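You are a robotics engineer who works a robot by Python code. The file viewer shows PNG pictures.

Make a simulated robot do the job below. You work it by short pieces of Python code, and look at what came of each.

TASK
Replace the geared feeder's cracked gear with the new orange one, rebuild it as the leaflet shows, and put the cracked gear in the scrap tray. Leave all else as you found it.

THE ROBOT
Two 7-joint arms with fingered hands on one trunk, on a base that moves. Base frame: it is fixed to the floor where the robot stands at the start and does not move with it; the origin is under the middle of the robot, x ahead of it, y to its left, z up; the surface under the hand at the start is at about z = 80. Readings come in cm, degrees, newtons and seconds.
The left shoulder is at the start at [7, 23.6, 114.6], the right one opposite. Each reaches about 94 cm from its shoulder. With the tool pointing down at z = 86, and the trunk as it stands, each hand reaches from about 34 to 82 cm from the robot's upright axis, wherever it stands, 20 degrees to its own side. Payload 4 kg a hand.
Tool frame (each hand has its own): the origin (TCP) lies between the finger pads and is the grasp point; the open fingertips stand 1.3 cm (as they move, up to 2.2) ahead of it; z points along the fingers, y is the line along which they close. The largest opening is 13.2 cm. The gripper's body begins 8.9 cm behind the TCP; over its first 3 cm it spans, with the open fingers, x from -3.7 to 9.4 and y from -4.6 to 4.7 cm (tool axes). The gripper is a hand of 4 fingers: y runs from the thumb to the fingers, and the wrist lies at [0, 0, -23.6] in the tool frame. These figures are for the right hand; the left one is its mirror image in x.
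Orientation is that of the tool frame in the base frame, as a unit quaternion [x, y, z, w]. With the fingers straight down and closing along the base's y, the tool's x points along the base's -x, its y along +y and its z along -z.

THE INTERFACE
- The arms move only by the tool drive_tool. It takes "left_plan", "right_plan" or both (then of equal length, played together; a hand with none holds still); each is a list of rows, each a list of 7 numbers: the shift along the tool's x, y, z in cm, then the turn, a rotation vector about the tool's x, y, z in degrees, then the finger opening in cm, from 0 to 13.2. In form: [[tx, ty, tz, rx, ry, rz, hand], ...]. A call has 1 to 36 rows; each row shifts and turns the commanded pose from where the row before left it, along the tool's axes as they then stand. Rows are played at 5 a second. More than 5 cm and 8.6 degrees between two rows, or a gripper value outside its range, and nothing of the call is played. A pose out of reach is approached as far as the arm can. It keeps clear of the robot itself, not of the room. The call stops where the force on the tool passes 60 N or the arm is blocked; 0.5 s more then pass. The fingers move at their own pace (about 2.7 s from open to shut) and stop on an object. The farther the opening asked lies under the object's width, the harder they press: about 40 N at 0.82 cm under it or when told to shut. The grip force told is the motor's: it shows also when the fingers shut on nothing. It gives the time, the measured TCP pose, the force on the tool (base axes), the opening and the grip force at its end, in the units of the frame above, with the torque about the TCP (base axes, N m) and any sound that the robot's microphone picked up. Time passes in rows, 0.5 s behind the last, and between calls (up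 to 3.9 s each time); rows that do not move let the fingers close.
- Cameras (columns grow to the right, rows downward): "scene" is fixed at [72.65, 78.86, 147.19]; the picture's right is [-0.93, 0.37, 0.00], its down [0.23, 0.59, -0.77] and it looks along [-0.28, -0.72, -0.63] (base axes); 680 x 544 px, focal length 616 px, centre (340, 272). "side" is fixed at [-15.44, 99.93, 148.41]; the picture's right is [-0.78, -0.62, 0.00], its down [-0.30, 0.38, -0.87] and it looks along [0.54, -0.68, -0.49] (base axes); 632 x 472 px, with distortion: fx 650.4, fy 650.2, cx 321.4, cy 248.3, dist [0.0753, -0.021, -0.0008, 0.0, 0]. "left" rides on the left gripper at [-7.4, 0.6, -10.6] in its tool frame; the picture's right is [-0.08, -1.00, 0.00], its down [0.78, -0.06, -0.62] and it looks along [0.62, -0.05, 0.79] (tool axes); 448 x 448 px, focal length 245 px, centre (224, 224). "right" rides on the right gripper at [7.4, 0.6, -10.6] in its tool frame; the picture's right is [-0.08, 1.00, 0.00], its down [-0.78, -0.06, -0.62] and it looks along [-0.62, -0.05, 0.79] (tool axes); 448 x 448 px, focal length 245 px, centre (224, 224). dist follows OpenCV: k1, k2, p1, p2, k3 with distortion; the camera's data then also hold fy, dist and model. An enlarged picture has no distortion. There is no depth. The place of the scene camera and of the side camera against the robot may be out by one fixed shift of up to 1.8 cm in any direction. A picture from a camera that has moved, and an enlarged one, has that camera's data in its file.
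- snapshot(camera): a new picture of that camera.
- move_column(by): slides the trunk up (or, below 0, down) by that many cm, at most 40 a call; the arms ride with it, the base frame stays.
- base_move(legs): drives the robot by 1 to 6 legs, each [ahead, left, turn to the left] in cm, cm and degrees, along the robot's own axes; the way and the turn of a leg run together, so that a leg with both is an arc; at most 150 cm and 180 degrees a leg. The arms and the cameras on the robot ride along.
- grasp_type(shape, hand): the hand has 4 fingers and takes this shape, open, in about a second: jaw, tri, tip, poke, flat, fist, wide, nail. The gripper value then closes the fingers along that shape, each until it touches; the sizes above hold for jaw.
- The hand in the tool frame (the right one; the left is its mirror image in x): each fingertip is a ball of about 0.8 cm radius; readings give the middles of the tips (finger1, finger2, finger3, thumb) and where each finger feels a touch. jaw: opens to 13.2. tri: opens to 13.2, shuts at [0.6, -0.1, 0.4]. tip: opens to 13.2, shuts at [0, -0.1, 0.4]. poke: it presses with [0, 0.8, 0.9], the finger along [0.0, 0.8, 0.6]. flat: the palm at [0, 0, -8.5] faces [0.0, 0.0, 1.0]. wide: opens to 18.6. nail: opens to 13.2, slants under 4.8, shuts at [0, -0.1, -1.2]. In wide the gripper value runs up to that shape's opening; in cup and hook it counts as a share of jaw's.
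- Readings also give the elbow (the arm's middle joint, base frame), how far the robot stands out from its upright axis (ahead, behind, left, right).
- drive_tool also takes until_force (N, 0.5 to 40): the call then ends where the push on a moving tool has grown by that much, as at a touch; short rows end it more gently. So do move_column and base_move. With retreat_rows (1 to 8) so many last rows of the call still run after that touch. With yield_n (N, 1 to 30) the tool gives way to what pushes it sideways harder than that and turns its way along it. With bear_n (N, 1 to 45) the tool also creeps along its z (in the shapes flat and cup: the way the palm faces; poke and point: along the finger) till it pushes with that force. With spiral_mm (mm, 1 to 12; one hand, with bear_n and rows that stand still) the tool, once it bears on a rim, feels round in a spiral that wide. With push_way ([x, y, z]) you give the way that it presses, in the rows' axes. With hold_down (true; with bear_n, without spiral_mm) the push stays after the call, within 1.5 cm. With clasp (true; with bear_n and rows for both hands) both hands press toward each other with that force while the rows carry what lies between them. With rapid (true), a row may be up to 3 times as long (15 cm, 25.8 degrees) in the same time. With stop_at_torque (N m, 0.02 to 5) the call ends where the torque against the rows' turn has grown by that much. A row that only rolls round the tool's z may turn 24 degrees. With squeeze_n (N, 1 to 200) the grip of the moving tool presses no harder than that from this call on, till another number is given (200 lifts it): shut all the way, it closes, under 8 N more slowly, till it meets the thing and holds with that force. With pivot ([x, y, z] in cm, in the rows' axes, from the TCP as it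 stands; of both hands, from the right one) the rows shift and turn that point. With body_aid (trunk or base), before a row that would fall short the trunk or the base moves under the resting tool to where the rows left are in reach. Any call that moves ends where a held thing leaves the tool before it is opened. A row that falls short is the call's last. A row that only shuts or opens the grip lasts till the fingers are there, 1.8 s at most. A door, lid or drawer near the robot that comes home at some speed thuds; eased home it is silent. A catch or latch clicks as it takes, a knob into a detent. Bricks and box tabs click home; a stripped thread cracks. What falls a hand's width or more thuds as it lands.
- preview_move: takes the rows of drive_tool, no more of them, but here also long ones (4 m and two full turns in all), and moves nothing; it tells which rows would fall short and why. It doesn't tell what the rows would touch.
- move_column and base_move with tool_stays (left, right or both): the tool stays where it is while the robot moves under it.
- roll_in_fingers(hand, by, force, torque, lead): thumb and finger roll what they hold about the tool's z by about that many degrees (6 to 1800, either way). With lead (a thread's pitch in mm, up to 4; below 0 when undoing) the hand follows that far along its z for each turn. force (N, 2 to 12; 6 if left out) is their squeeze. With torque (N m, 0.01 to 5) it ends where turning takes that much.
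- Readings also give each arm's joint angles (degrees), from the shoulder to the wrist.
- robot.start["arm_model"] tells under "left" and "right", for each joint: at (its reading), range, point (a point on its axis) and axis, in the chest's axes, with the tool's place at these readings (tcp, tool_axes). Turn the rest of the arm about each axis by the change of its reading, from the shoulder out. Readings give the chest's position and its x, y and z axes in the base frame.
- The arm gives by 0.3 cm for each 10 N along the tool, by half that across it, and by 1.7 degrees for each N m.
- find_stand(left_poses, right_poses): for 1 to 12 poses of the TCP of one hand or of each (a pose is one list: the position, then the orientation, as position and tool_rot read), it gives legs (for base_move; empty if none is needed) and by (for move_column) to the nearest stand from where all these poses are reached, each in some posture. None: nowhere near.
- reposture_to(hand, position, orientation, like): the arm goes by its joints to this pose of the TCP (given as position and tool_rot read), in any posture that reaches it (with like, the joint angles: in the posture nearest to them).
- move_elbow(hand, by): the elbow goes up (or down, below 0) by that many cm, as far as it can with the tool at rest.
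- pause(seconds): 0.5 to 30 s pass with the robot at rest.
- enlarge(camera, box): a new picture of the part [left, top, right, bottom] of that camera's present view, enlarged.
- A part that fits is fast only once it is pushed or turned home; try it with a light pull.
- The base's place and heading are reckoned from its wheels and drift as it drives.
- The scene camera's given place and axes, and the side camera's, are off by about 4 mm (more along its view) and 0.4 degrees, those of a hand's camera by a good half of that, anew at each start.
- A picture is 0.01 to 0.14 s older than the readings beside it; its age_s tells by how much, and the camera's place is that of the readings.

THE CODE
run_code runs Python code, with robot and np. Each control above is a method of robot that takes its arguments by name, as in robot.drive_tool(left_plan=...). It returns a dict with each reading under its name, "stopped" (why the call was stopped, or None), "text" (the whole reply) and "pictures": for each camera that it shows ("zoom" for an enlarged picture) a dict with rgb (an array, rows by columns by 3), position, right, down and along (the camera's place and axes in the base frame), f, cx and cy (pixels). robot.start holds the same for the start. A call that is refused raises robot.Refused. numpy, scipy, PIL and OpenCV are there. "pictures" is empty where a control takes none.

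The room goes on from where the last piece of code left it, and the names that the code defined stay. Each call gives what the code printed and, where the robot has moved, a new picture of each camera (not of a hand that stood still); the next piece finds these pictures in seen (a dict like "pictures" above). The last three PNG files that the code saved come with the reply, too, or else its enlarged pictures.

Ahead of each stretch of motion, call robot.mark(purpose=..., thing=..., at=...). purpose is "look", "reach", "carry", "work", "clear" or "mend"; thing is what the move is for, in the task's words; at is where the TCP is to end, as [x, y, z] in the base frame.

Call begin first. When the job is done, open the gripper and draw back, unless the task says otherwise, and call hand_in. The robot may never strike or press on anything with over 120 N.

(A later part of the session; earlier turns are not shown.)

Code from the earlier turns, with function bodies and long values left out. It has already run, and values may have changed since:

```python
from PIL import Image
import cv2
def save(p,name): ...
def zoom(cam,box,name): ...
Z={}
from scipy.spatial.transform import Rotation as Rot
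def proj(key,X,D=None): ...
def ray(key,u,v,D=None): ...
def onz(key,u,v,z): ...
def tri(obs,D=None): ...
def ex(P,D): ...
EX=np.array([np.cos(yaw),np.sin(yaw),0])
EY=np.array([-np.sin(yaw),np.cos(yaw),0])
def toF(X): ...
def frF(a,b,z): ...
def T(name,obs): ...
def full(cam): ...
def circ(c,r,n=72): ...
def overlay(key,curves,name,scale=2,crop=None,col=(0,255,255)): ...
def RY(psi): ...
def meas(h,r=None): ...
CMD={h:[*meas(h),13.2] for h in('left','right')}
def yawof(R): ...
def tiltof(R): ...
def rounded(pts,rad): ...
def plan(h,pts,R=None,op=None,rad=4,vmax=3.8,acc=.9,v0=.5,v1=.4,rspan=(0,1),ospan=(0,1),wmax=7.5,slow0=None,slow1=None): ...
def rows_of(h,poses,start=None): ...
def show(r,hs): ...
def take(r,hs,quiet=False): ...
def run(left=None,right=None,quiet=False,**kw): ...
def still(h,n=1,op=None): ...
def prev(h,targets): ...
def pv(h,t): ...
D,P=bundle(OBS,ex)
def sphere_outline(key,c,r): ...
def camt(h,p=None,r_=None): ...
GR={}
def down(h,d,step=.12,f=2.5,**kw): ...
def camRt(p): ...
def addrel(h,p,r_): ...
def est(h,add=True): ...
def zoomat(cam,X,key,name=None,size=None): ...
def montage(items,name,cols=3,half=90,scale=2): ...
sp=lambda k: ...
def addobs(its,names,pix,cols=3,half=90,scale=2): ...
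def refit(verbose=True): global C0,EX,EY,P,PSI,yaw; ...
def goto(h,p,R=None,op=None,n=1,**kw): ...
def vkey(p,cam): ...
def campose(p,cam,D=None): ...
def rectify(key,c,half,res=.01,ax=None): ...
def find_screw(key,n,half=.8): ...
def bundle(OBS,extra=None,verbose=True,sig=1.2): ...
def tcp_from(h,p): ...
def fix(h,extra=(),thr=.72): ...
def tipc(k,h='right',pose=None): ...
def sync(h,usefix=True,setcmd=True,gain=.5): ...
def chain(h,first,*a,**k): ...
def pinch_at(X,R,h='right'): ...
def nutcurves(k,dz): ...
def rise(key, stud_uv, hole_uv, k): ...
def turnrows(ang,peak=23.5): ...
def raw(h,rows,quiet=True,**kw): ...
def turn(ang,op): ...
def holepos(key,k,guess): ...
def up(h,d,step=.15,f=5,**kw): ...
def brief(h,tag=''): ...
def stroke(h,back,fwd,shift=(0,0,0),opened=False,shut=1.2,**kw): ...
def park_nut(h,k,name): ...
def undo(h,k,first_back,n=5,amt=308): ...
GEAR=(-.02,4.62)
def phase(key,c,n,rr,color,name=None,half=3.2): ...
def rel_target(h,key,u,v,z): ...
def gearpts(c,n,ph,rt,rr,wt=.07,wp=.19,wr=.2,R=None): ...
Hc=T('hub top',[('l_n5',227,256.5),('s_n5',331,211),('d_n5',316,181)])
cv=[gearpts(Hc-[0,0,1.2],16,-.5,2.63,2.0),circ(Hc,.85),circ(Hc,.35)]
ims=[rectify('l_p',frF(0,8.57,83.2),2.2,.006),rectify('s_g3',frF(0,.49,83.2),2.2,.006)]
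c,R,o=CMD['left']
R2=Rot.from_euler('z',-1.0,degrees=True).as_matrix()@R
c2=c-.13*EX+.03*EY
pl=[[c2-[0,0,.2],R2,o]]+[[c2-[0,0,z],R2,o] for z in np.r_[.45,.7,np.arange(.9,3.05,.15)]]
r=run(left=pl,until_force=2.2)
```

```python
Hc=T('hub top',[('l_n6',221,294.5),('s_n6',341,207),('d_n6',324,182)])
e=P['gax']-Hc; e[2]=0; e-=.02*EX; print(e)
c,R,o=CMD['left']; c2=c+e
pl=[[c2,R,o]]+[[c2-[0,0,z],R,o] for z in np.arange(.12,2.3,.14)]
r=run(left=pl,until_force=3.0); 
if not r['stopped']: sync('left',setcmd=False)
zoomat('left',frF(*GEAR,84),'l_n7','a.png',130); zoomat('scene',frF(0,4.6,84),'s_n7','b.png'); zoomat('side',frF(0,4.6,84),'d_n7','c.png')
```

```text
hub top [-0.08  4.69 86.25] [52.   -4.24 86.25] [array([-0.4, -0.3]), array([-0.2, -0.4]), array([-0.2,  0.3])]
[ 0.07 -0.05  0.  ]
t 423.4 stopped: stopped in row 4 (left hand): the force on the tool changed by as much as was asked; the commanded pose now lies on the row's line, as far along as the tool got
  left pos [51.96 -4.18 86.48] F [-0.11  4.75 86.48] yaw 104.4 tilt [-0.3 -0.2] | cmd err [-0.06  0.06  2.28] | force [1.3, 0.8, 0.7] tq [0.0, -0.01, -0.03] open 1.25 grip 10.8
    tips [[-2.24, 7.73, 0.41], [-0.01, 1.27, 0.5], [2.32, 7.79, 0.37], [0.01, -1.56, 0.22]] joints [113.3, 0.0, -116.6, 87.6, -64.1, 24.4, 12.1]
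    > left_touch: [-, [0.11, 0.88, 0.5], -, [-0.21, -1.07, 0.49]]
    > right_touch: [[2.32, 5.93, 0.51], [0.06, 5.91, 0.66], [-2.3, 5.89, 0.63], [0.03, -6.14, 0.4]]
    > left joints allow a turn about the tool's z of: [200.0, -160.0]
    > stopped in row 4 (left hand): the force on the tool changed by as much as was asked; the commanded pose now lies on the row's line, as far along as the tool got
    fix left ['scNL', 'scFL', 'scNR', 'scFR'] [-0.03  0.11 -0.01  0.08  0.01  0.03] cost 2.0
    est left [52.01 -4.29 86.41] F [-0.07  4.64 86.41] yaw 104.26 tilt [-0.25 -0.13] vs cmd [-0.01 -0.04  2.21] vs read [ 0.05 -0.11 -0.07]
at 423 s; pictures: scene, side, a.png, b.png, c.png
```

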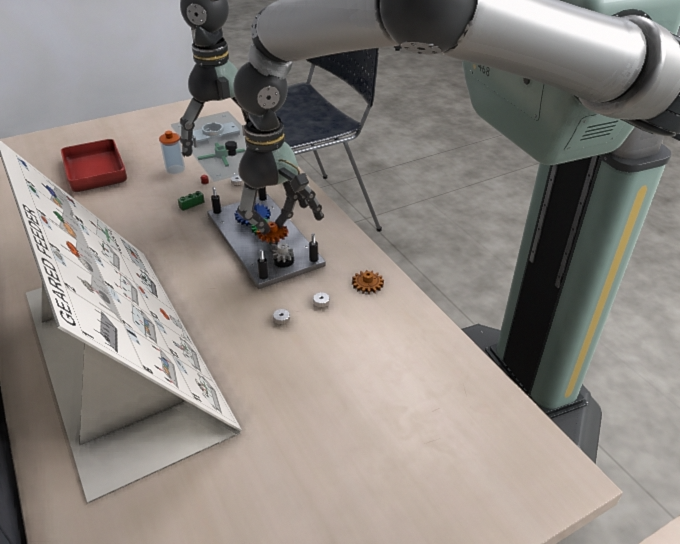

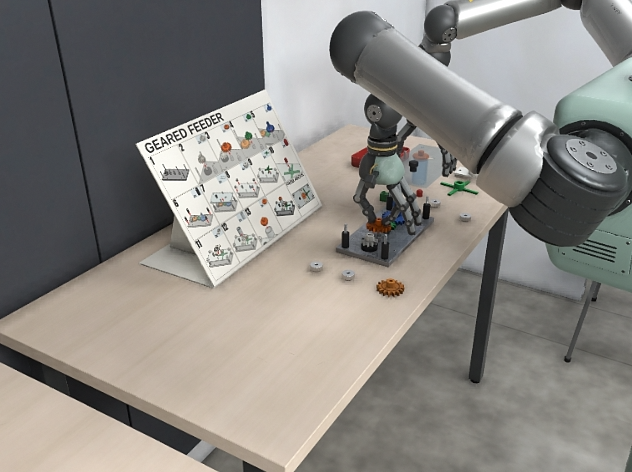

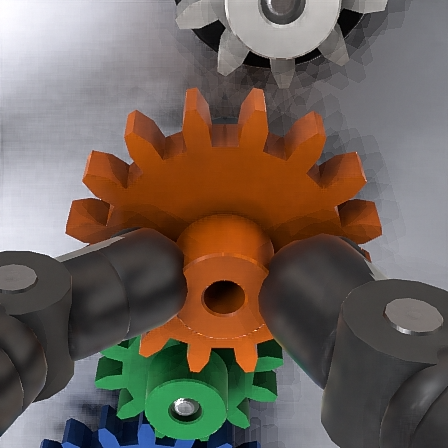

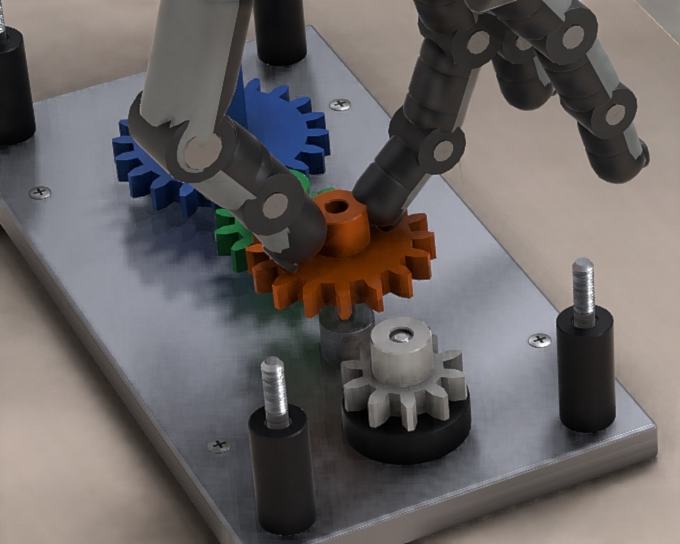

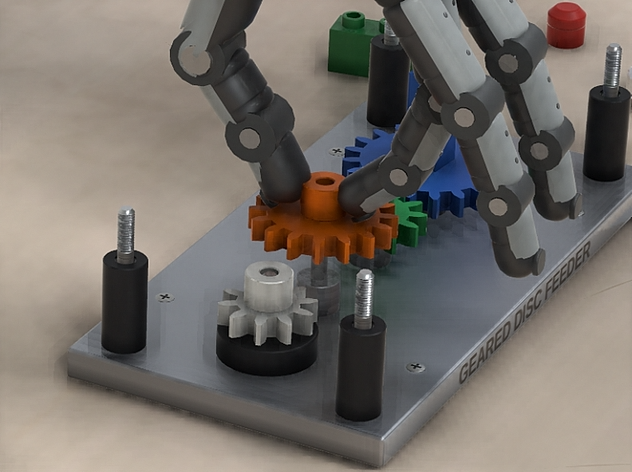

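```python
Hc=T('hub top',[('l_n7',224,297),('s_n7',338,206.5),('d_n7',324,181)])
ax=P['gax']
def axle_curves(): return [circ([ax[0],ax[1],z],.27) for z in (82.4,83.2,84.1)]+[circ([ax[0],ax[1],82.4],.75),circ(ax,.15)]
cv=[gearpts(Hc-[0,0,1.2],16,-1.2,2.63,2.0),circ(Hc,.85),circ(Hc,.35),circ(Hc-[0,0,2],.35)]
overlay('l_n7',cv,'a.png',2); overlay('s_n7',cv+axle_curves(),'b.png',4,(230,170,460,380)); overlay('d_n7',cv+axle_curves(),'c.png',4,(230,150,420,330))
```

```text
hub top [-0.03  4.59 86.23] [52.06 -4.33 86.23] [array([-0.1, -0.1]), array([-0.1, -0.6]), array([-0.2,  0.4])]
at 423 s; pictures: a.png, b.png, c.png
```

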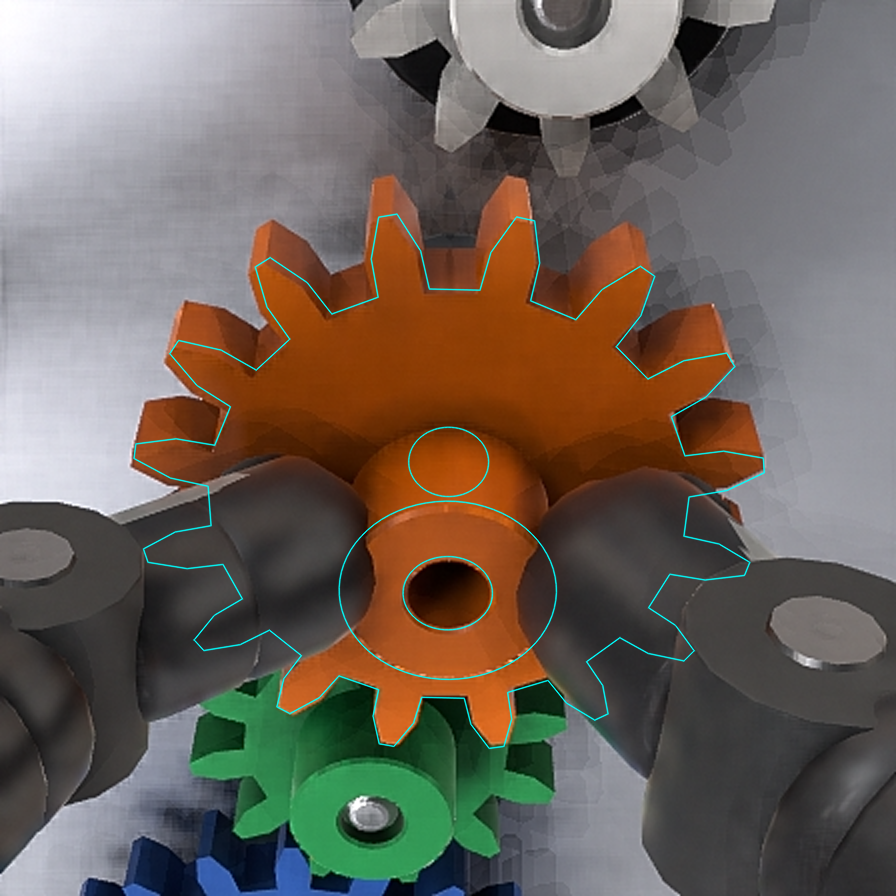

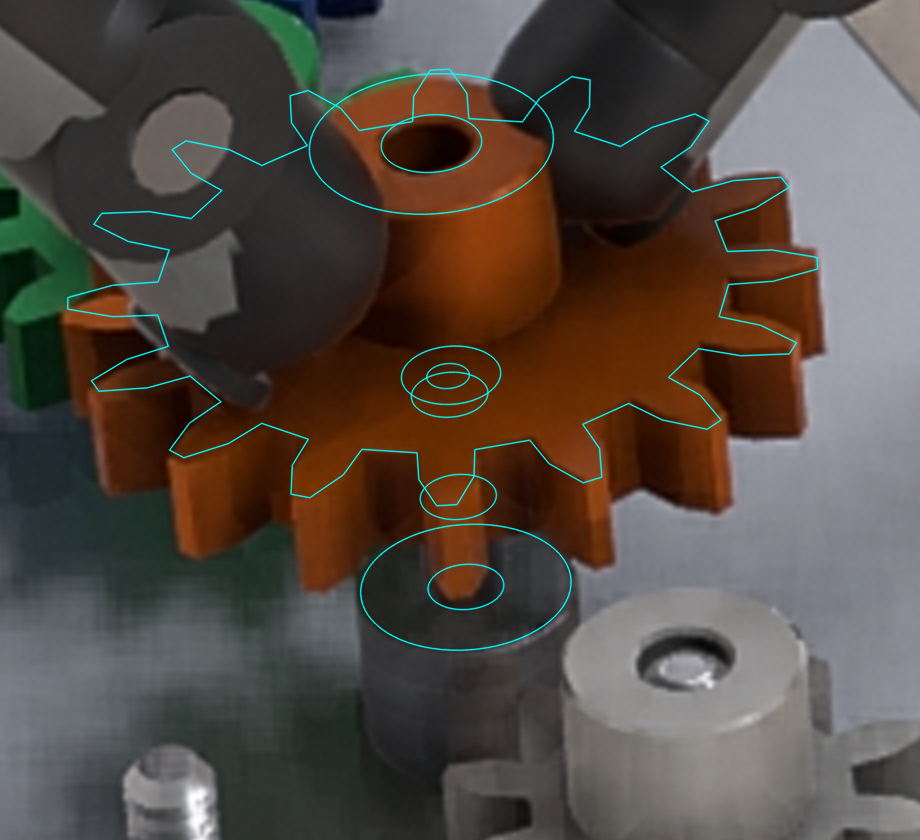

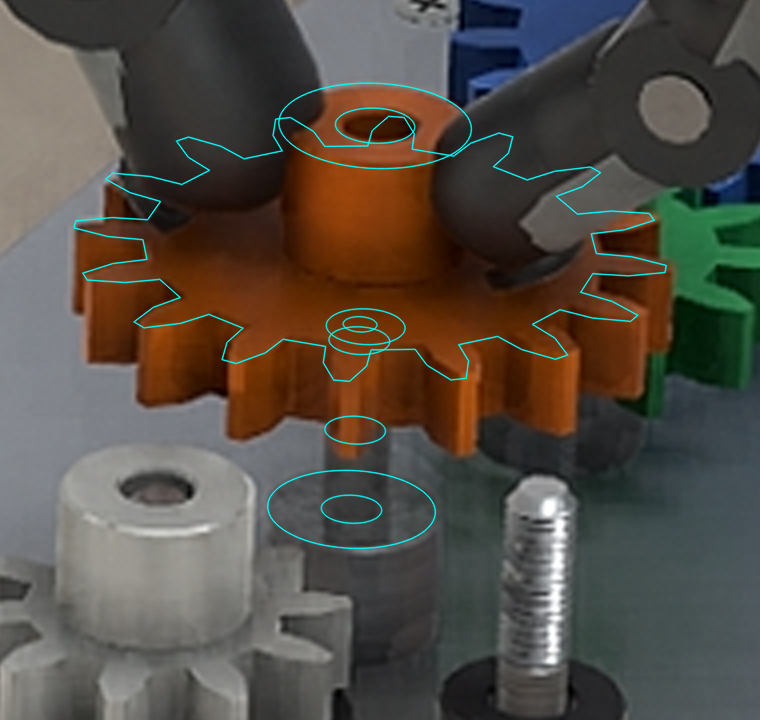

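```python
c,R,o=CMD['left']; c2=c+.06*EX+.03*EY
pl=[[c2,R,o]]+[[c2-[0,0,z],R,o] for z in np.arange(.1,1.0,.1)]
r=run(left=pl,until_force=7.0,yield_n=2)
zoomat('left',frF(*GEAR,84),'l_n8','a.png',130); zoomat('scene',frF(0,4.6,84),'s_n8','b.png'); zoomat('side',frF(0,4.6,84),'d_n8','c.png')
```

```text
t 425.8 stopped: None
  left pos [52.03 -4.14 85.47] F [-0.03  4.79 85.47] yaw 104.4 tilt [-0.21 -0.27] | cmd err [-0.04  0.11 -0.04] | force [1.2, 0.6, 0.8] tq [0.01, -0.02, 0.0] open 1.25 grip 9.5
    tips [[-2.24, 7.73, 0.41], [-0.01, 1.27, 0.5], [2.32, 7.79, 0.37], [0.01, -1.56, 0.22]] joints [112.3, 0.0, -117.0, 87.6, -63.6, 23.4, 12.1]
    > left_touch: [-, [0.13, 0.82, 0.51], -, [-0.09, -0.98, 0.4]]
    > right_touch: [[2.29, 5.96, 0.46], [0.0, 5.93, 0.6], [-2.29, 5.9, 0.63], [-0.07, -6.06, 0.51]]
    > left joints allow a turn about the tool's z of: [200.0, -170.0]
    fix left ['scNL', 'scFL', 'scNR', 'scFR'] [-0.06  0.08  0.11  0.01  0.02 -0.01] cost 2.7
    est left [52.   -4.21 85.51] F [-0.07  4.72 85.51] yaw 104.28 tilt [-0.15 -0.23] vs cmd [-0.06  0.04 -0.  ] vs read [-0.03 -0.07  0.04]
at 426 s; pictures: scene, left, side, a.png, b.png, c.png
```

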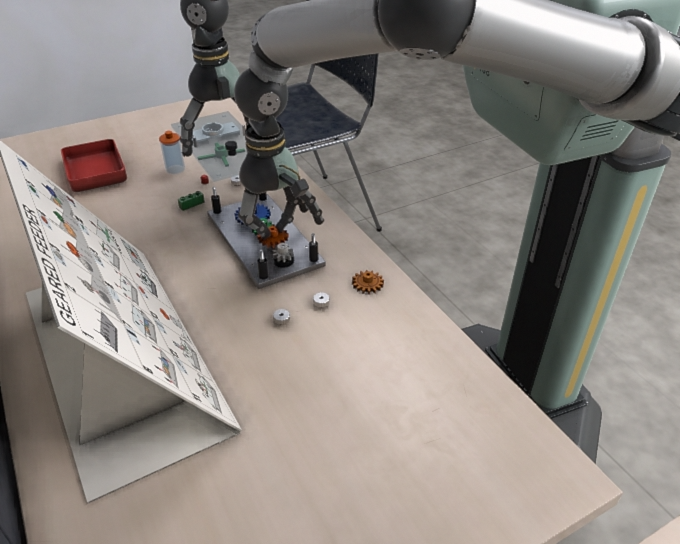

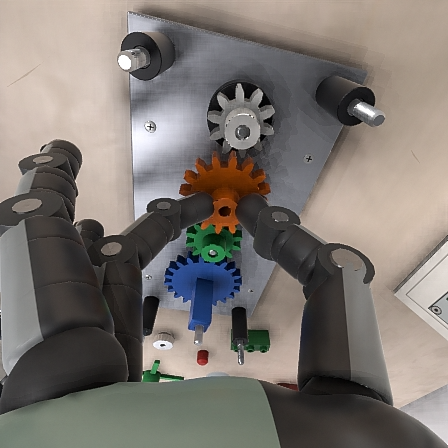

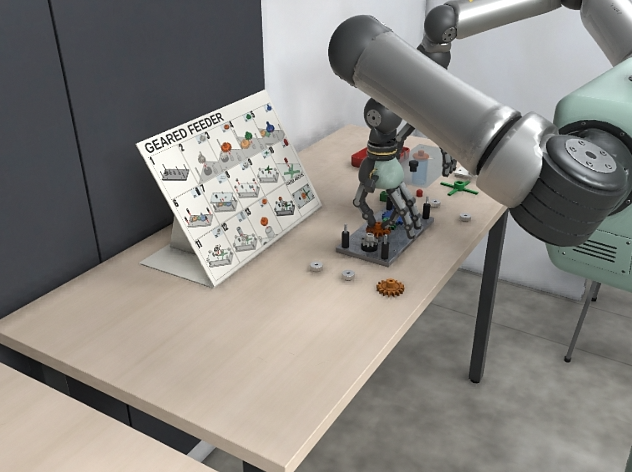

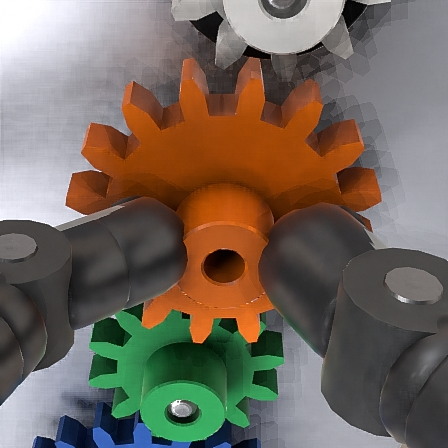

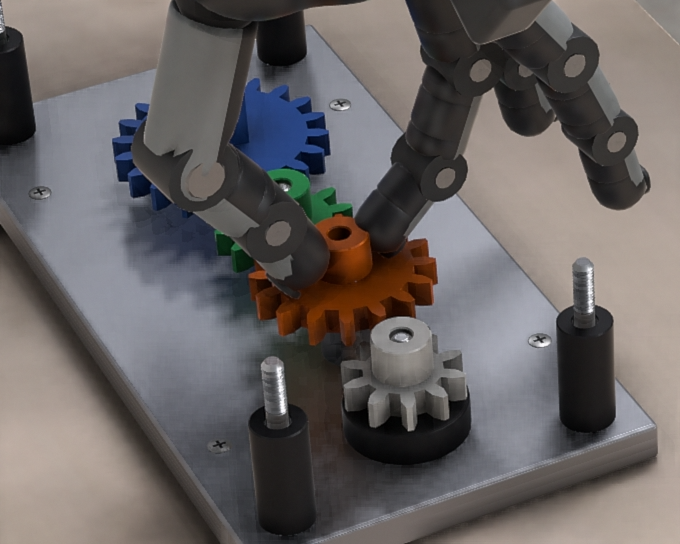

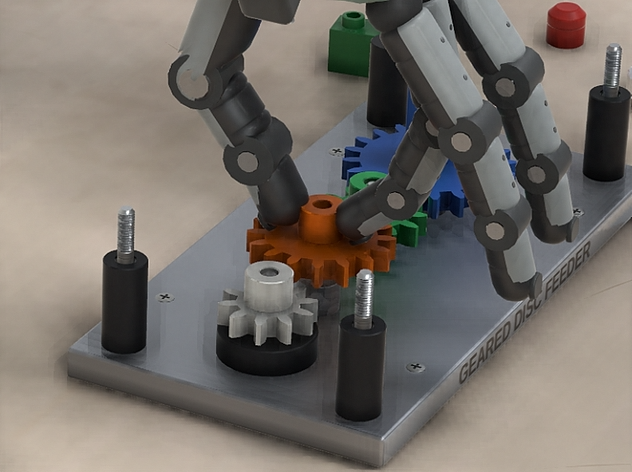

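```python
c,R,o=CMD['left']
r=run(left=[[c-[0,0,z],R,o] for z in np.arange(.1,1.35,.1)],until_force=4.0,yield_n=2.5)
zoomat('left',frF(*GEAR,84),'l_n9','a.png',130); zoomat('scene',frF(0,4.6,84),'s_n9','b.png'); zoomat('side',frF(0,4.6,84),'d_n9','c.png')
```

```text
t 427.4 stopped: stopped in row 6 (left hand): the force on the tool changed by as much as was asked; the commanded pose now lies on the row's line, as far along as the tool got
  left pos [51.98 -4.18 85.33] F [-0.09  4.75 85.33] yaw 104.4 tilt [-0.21 -0.27] | cmd err [-0.02  0.03  1.12] | force [0.0, 1.2, 0.9] tq [0.0, 0.02, 0.03] open 1.26 grip 10.3
    tips [[-2.24, 7.73, 0.41], [-0.01, 1.27, 0.5], [2.32, 7.79, 0.37], [0.01, -1.56, 0.22]] joints [112.1, -0.1, -117.1, 87.3, -63.6, 23.3, 12.0]
    > left_touch: [-, [0.09, 0.81, 0.47], -, [-0.02, -0.93, 0.45]]
    > right_touch: [[2.28, 5.9, 0.55], [0.0, 5.96, 0.61], [-2.37, 5.88, 0.48], [0.0, -6.07, 0.41]]
    > left joints allow a turn about the tool's z of: [200.0, -170.0]
    > stopped in row 6 (left hand): the force on the tool changed by as much as was asked; the commanded pose now lies on the row's line, as far along as the tool got
    fix left ['scNL', 'scFL', 'scNR', 'scFR'] [ 0.02  0.07  0.    0.02 -0.03  0.  ] cost 0.9
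    est left [52.05 -4.19 85.31] F [-0.02  4.74 85.31] yaw 104.33 tilt [-0.27 -0.13] vs cmd [0.05 0.03 1.1 ] vs read [ 0.07 -0.01 -0.02]
at 427 s; pictures: scene, side, a.png, b.png, c.png
```

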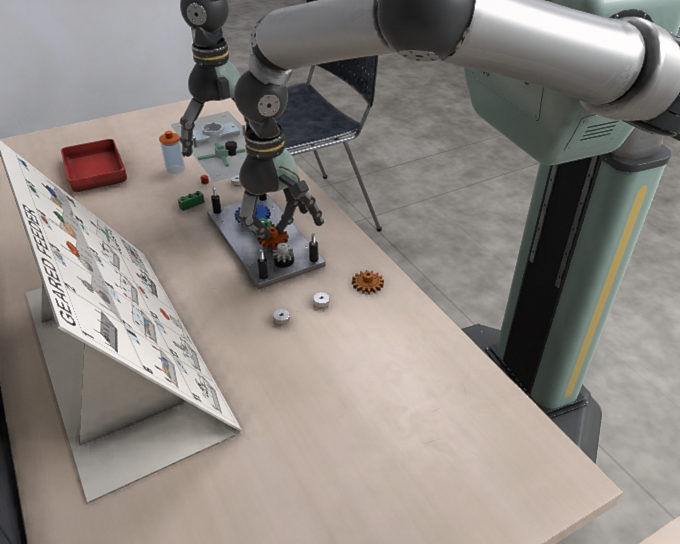

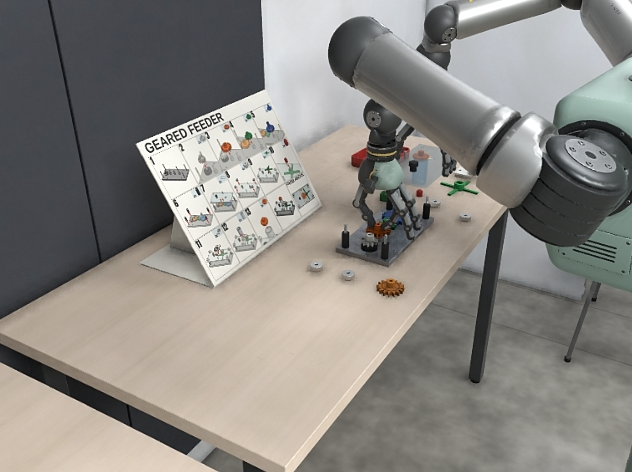

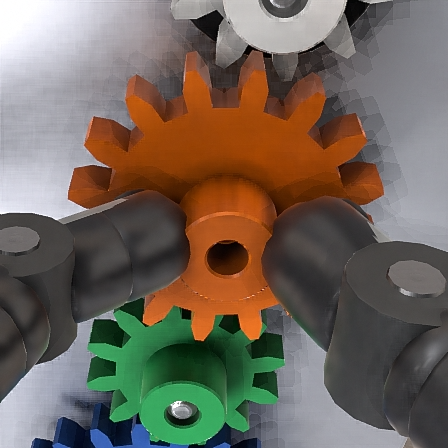

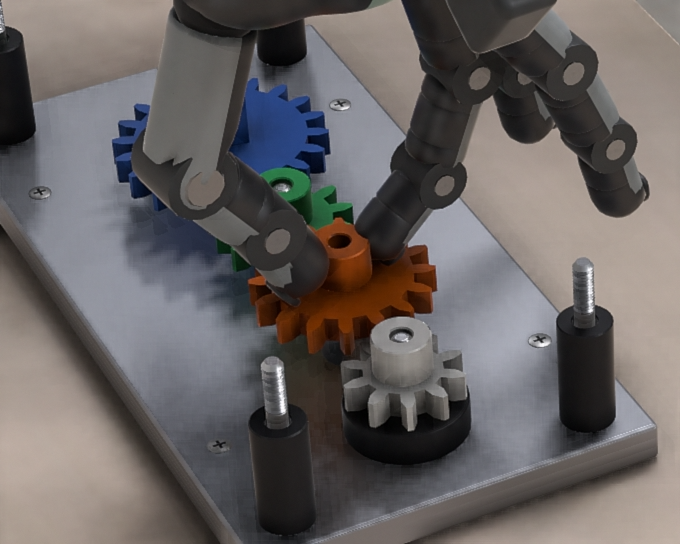

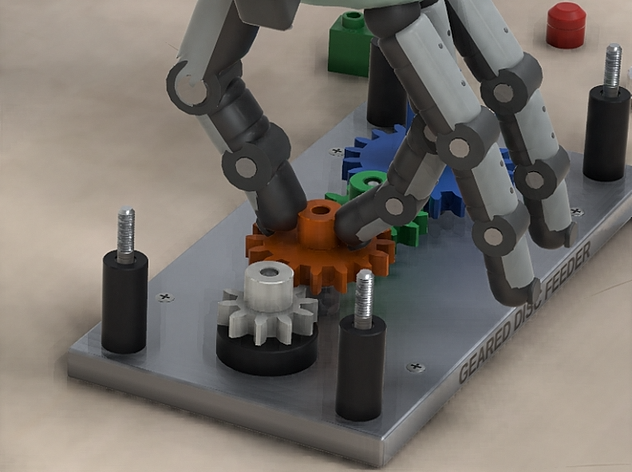

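```python
Hc=T('hub top',[('l_n9',227,258),('s_n9',339,240),('d_n9',320,210)])
cv=[gearpts(Hc-[0,0,1.2],16,-1.2,2.63,2.0),circ(Hc,.85),circ(Hc,.35)]
zoomat('left',frF(0,2.3,83.6),'l_m1'); zoomat('left',frF(0,7,83.6),'l_m2')
overlay('s_n9',cv,'b.png',4,(230,190,460,400)); overlay('d_n9',cv,'c.png',4,(230,160,440,340))
a=[np.asarray(Z[k]['rgb']).astype(np.uint8) for k in('l_m1','l_m2')]
Image.fromarray(cv2.resize(np.hstack(a),None,fx=1.5,fy=1.5,interpolation=cv2.INTER_CUBIC)).save('a.png')
```

```text
hub top [ 0.03  4.66 85.11] [52.11 -4.25 85.11] [array([0.6, 1.2]), array([0.6, 0.4]), array([-0.,  0.])]
at 427 s; pictures: b.png, c.png, a.png
```

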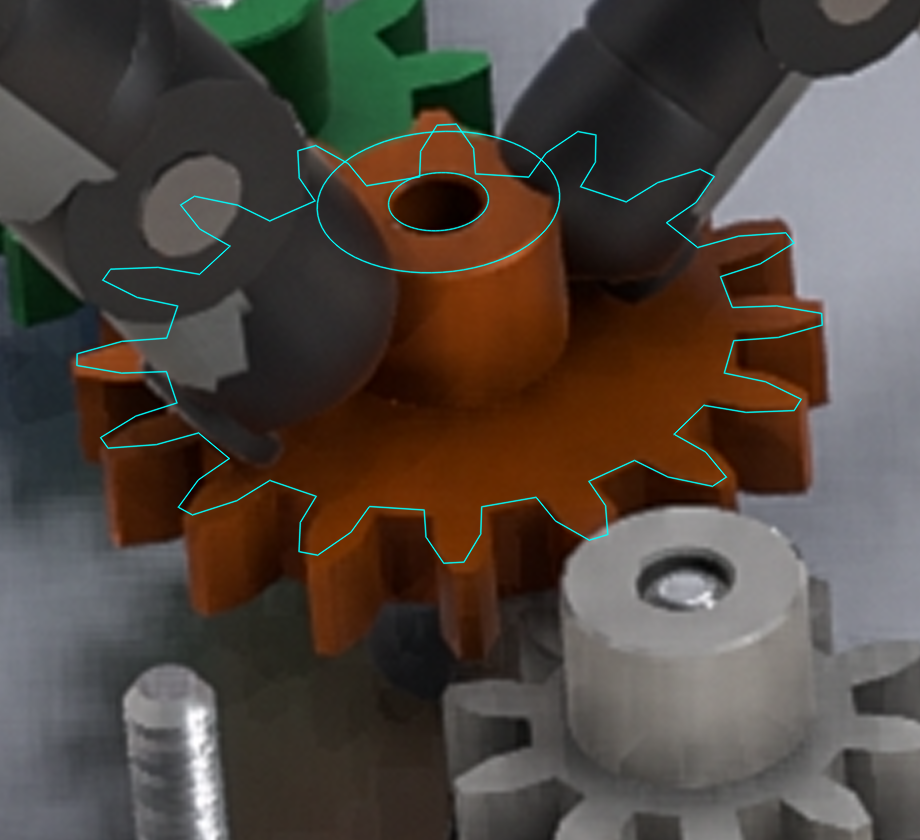

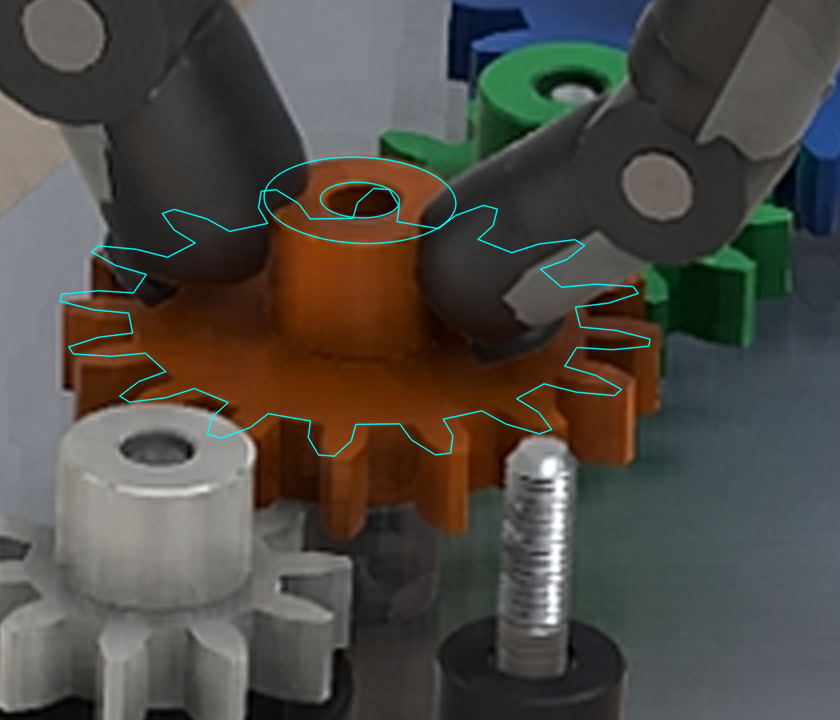

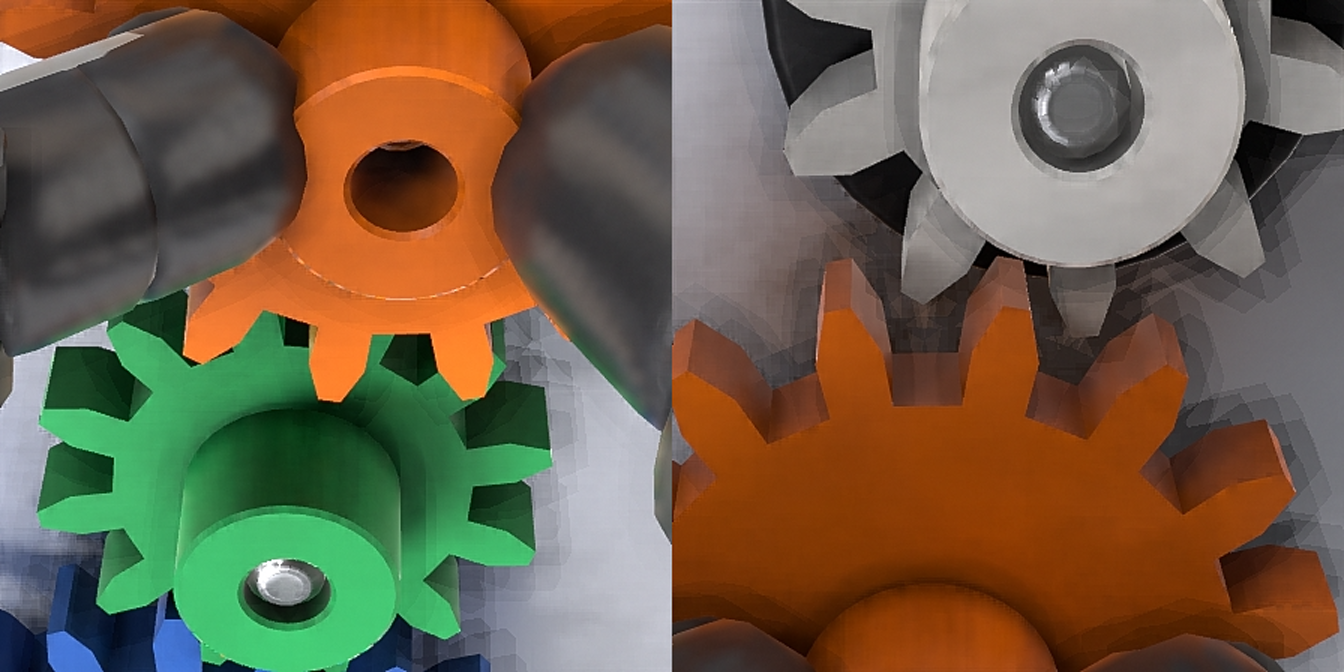

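```python
robot.mark(purpose='work',thing="the new orange gear",at=frF(*GEAR,84.5).tolist())
o=CMD['left'][2]
r=raw('left',[[0,0,0,0,0,.6,o]]*6+[[0,0,0,0,0,0,o]]*4,quiet=False,bear_n=2.0); sync('left')
zoomat('left',frF(*GEAR,84),'l_n9','a.png',130); zoomat('scene',frF(0,4.6,84),'s_n9','b.png'); zoomat('side',frF(0,4.6,84),'d_n9','c.png')
```

```text
t 429.8 stopped: None
  left pos [52.08 -4.14 84.96] F [ 0.02  4.78 84.96] yaw 101.0 tilt [-0.32 -0.03] | cmd err [ 0.03  0.05 -0.35] | force [-1.1, 0.4, 1.1] tq [0.03, 0.0, -0.02] open 1.26 grip 9.6
    tips [[-2.24, 7.73, 0.41], [-0.01, 1.27, 0.5], [2.32, 7.79, 0.37], [0.01, -1.56, 0.22]] joints [112.0, -0.5, -117.8, 87.2, -63.0, 23.4, 8.8]
    > left_mean force: [-0.44, 0.13, 0.0]
    > left_touch: [-, [0.15, 0.8, 0.51], -, [-0.04, -0.88, 0.41]]
    > right_mean force: [-0.19, -0.06, -1.92]
    > right_touch: [[2.33, 5.91, 0.47], [0.0, 5.95, 0.59], [-2.26, 5.88, 0.59], [-0.07, -6.1, 0.37]]
    > left joints allow a turn about the tool's z of: [200.0, -170.0]
    fix left ['scNL', 'scFL', 'scNR', 'scFR'] [-0.07 -0.    0.07 -0.07 -0.   -0.05] cost 1.9
    est left [52.06 -4.19 85.  ] F [-0.01  4.73 85.  ] yaw 100.88 tilt [-0.31  0.  ] vs cmd [ 0.01 -0.   -0.31] vs read [-0.02 -0.05  0.04]
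at 430 s; pictures: scene, left, side, a.png, b.png, c.png
```

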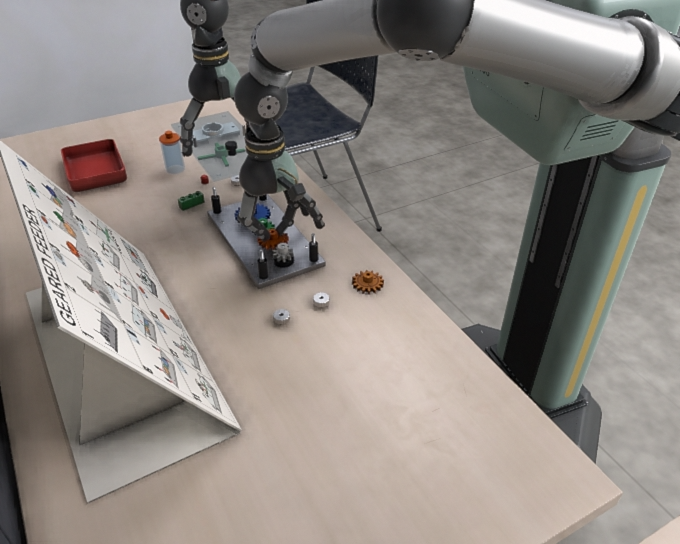

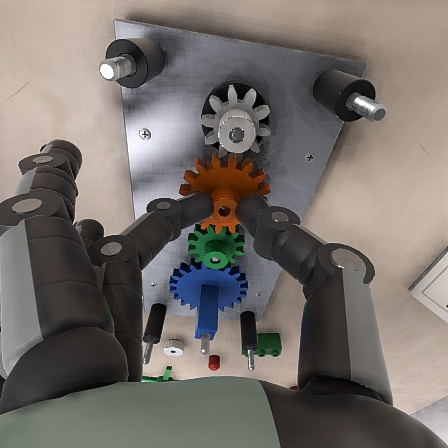

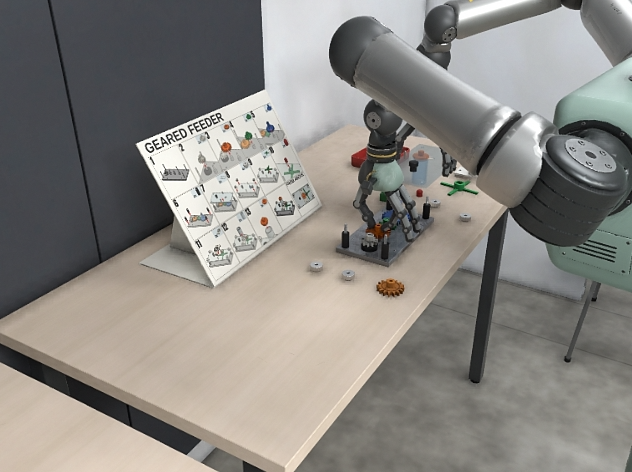

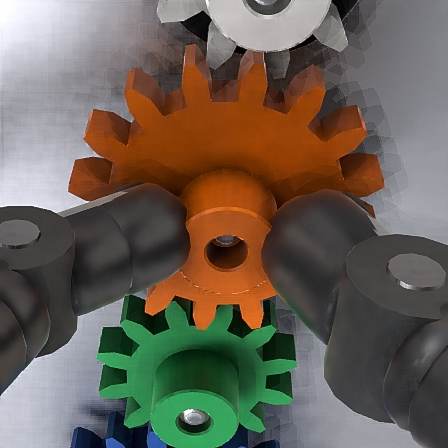

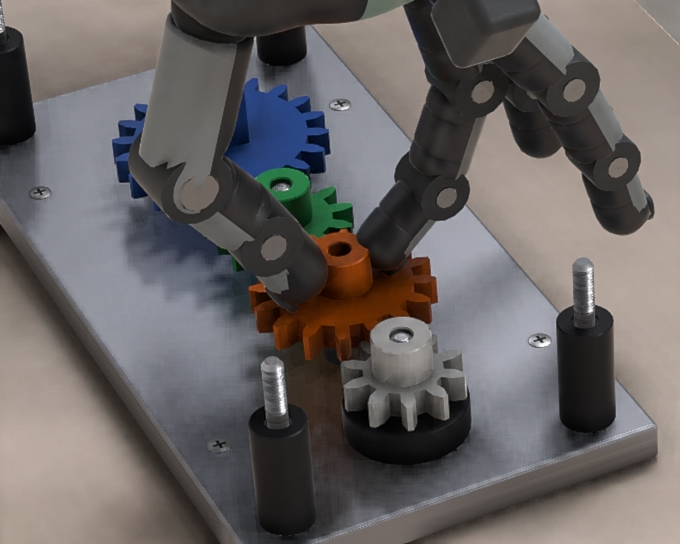

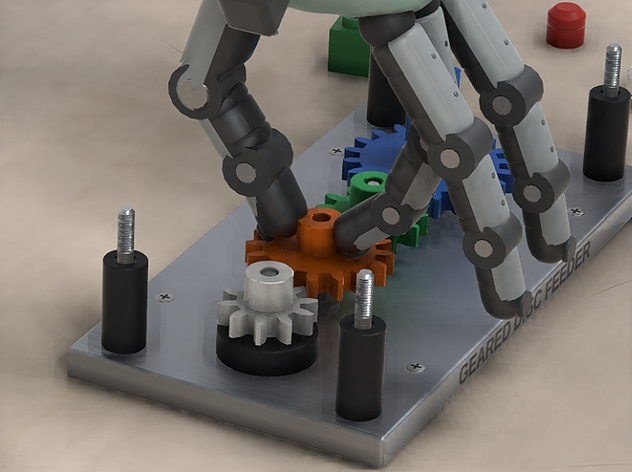

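```python
c,R,o=CMD['left']
r=run(left=[[c-[0,0,z],R,o] for z in np.arange(.1,1.05,.1)],until_force=5.0)
if not r['stopped']: sync('left')
zoomat('left',frF(*GEAR,84),'l_n9','a.png',130); zoomat('scene',frF(0,4.6,84),'s_n9','b.png'); zoomat('side',frF(0,4.6,84),'d_n9','c.png')
```

```text
t 431.6 stopped: stopped in row 7 (left hand): the force on the tool changed by as much as was asked; the commanded pose now lies on the row's line, as far along as the tool got
  left pos [52.02 -4.28 84.59] F [-0.06  4.65 84.59] yaw 101.0 tilt [-0.16 -0.02] | cmd err [-0.04 -0.09  0.59] | force [0.7, -0.1, 0.5] tq [0.02, 0.0, -0.01] open 1.26 grip 10.3
    tips [[-2.24, 7.73, 0.41], [-0.01, 1.27, 0.5], [2.32, 7.79, 0.37], [0.01, -1.56, 0.22]] joints [111.7, -0.4, -117.8, 87.3, -62.9, 22.9, 8.8]
    > left_touch: [-, [0.08, 0.74, 0.53], -, [-0.11, -0.88, 0.44]]
    > right_touch: [[2.26, 5.92, 0.56], [-0.02, 5.92, 0.47], [-2.31, 5.89, 0.58], [0.01, -6.13, 0.44]]
    > left joints allow a turn about the tool's z of: [200.0, -170.0]
    > stopped in row 7 (left hand): the force on the tool changed by as much as was asked; the commanded pose now lies on the row's line, as far along as the tool got
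    fix left ['scNL', 'scFL', 'scNR', 'scFR'] [-0.04  0.13  0.04  0.03 -0.01 -0.08] cost 2.9
    est left [52.07 -4.16 84.63] F [ 0.01  4.76 84.63] yaw 100.90 tilt [-0.21  0.02] vs cmd [0.01 0.03 0.62] vs read [0.05 0.12 0.04]
at 432 s; pictures: scene, left, side, a.png, b.png, c.png
```

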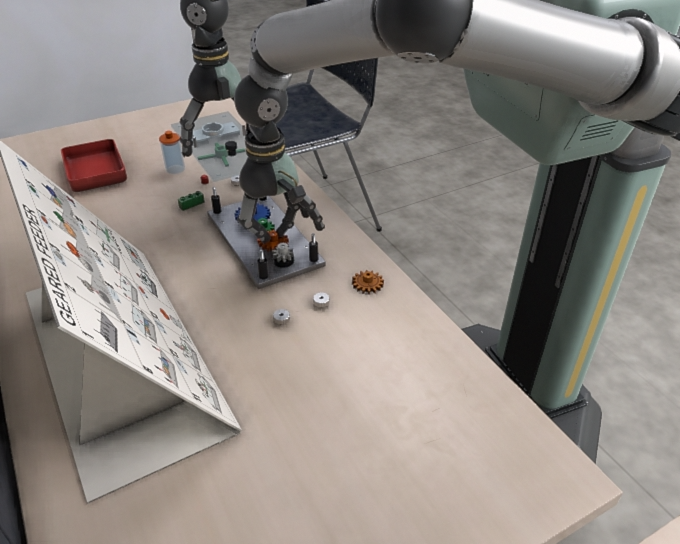

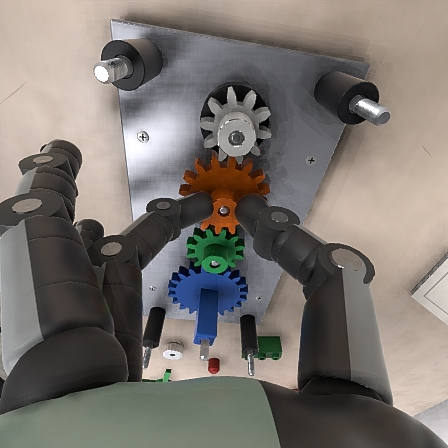

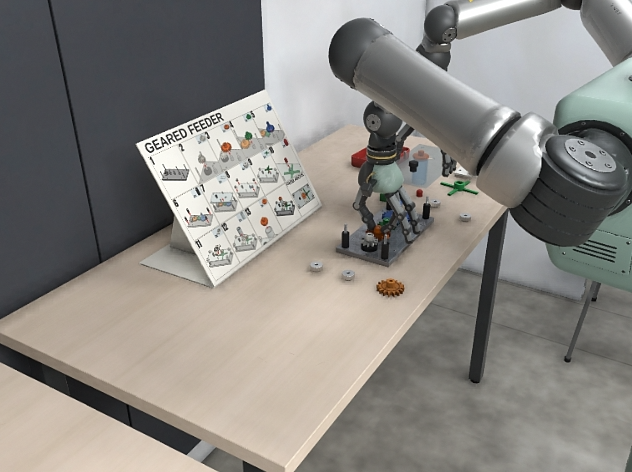

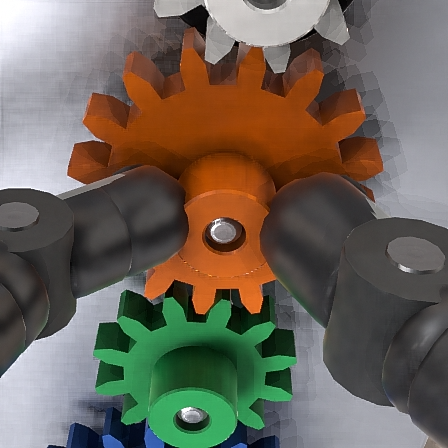

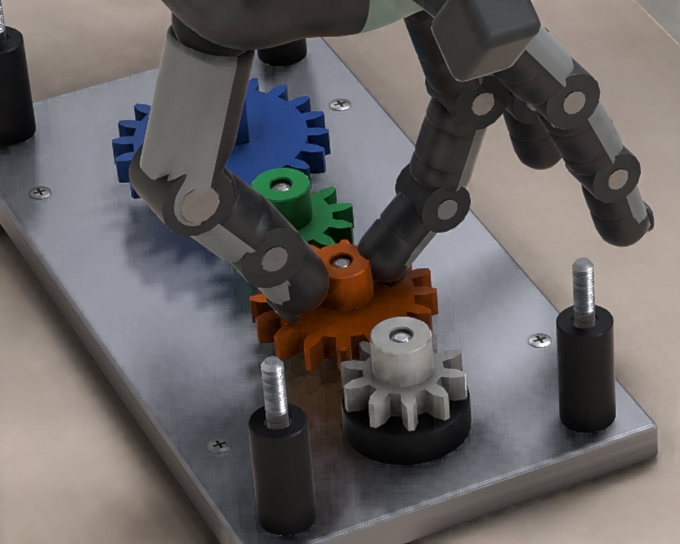

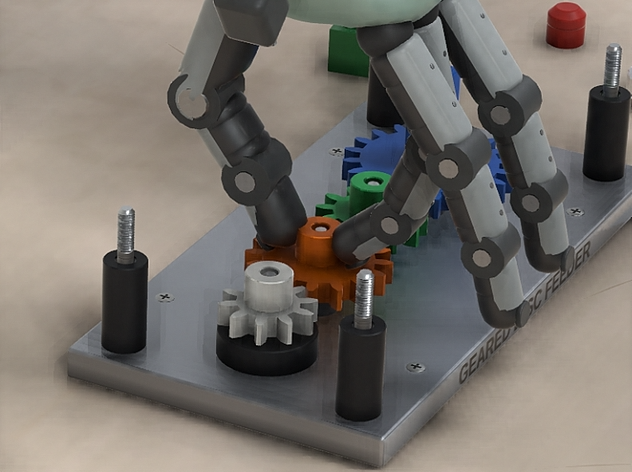

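```python
t,R,_=CMD['left']
LW=frF(-1.6,21,91)
robot.mark(purpose='clear',thing="the new orange gear",at=LW.tolist())
r=run(left=chain('left',[[t+[0,0,.05],R,2.1],[t+[0,0,.12],R,2.9]],[np.r_[t[:2],90.5],LW],rad=3.5,op=5,ospan=(.2,1)),quiet=True)
r=take(robot.grasp_type(shape='jaw',hand='left'),['left'],True); CMD['left'][2]=13.2
zoomat('side',frF(0,3,83.5),'d_gs','c.png')
T('new hub',[('d_gs',*proj('d_gs',frF(0,4.63,84.37))),('s_n9',341,262)])
p0,R0c=GR['plate_cmd']
robot.mark(purpose='carry',thing="the feeder's clear cover plate",at=p0.tolist())
pl=plan('right',[np.r_[p0[:2],91.6],np.r_[p0[:2],87.95]],R0c,rad=1.6,vmax=2.6,acc=.5,slow1=(2,.45))
r=run(right=pl); tr,Rr=sync('right',setcmd=False); print('grasp was',toF(GR['plate'][0]),yawof(GR['plate'][1]),tiltof(GR['plate'][1]))
zoomat('side',frF(0,0,86),'d_p1','a.png',130); zoomat('scene',frF(0,-3,86),'s_p1','b.png',150)
```

```text
new hub [ 0.02  4.6  84.34] [52.11 -4.32 84.34] [array([-0.2,  0.4]), array([-0.1, -0.5])]
t 440.3 stopped: None
  right pos [52.47 -8.79 87.99] F [-0.2   0.12 87.99] yaw 97.5 tilt [-0.01  0.16] | cmd err [-0.23 -0.16  0.04] | force [-0.5, 1.3, -3.1] tq [-0.03, 0.03, 0.01] open 11.82 grip 18.7
    tips [[2.3, 6.45, 0.73], [-0.02, 6.55, 0.59], [-2.28, 6.46, 0.64], [0.03, -6.78, 0.52]] joints [115.9, 19.6, -117.6, 100.7, -67.3, 20.4, -18.2]
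    > right_touch: [[2.31, 5.92, 0.53], [-0.01, 5.98, 0.6], [-2.3, 5.89, 0.59], [0.07, -6.14, 0.45]]
    > right joints allow a turn about the tool's z of: [190.0, -160.0]
    fix right ['scNL', 'scFL', 'scFR'] [-0.03  0.02 -0.15 -0.04  0.02 -0.02] cost 2.8
    est right [52.5  -8.79 87.98] F [-0.17  0.12 87.98] yaw 97.54 tilt [0.04 0.11] vs cmd [-0.2  -0.16  0.03] vs read [ 0.03  0.   -0.01]
grasp was [ 0.06  0.24 85.48] 97.58068362315507 [0.11 0.18]
at 440 s; pictures: scene, right, left, side, c.png, a.png, b.png
```

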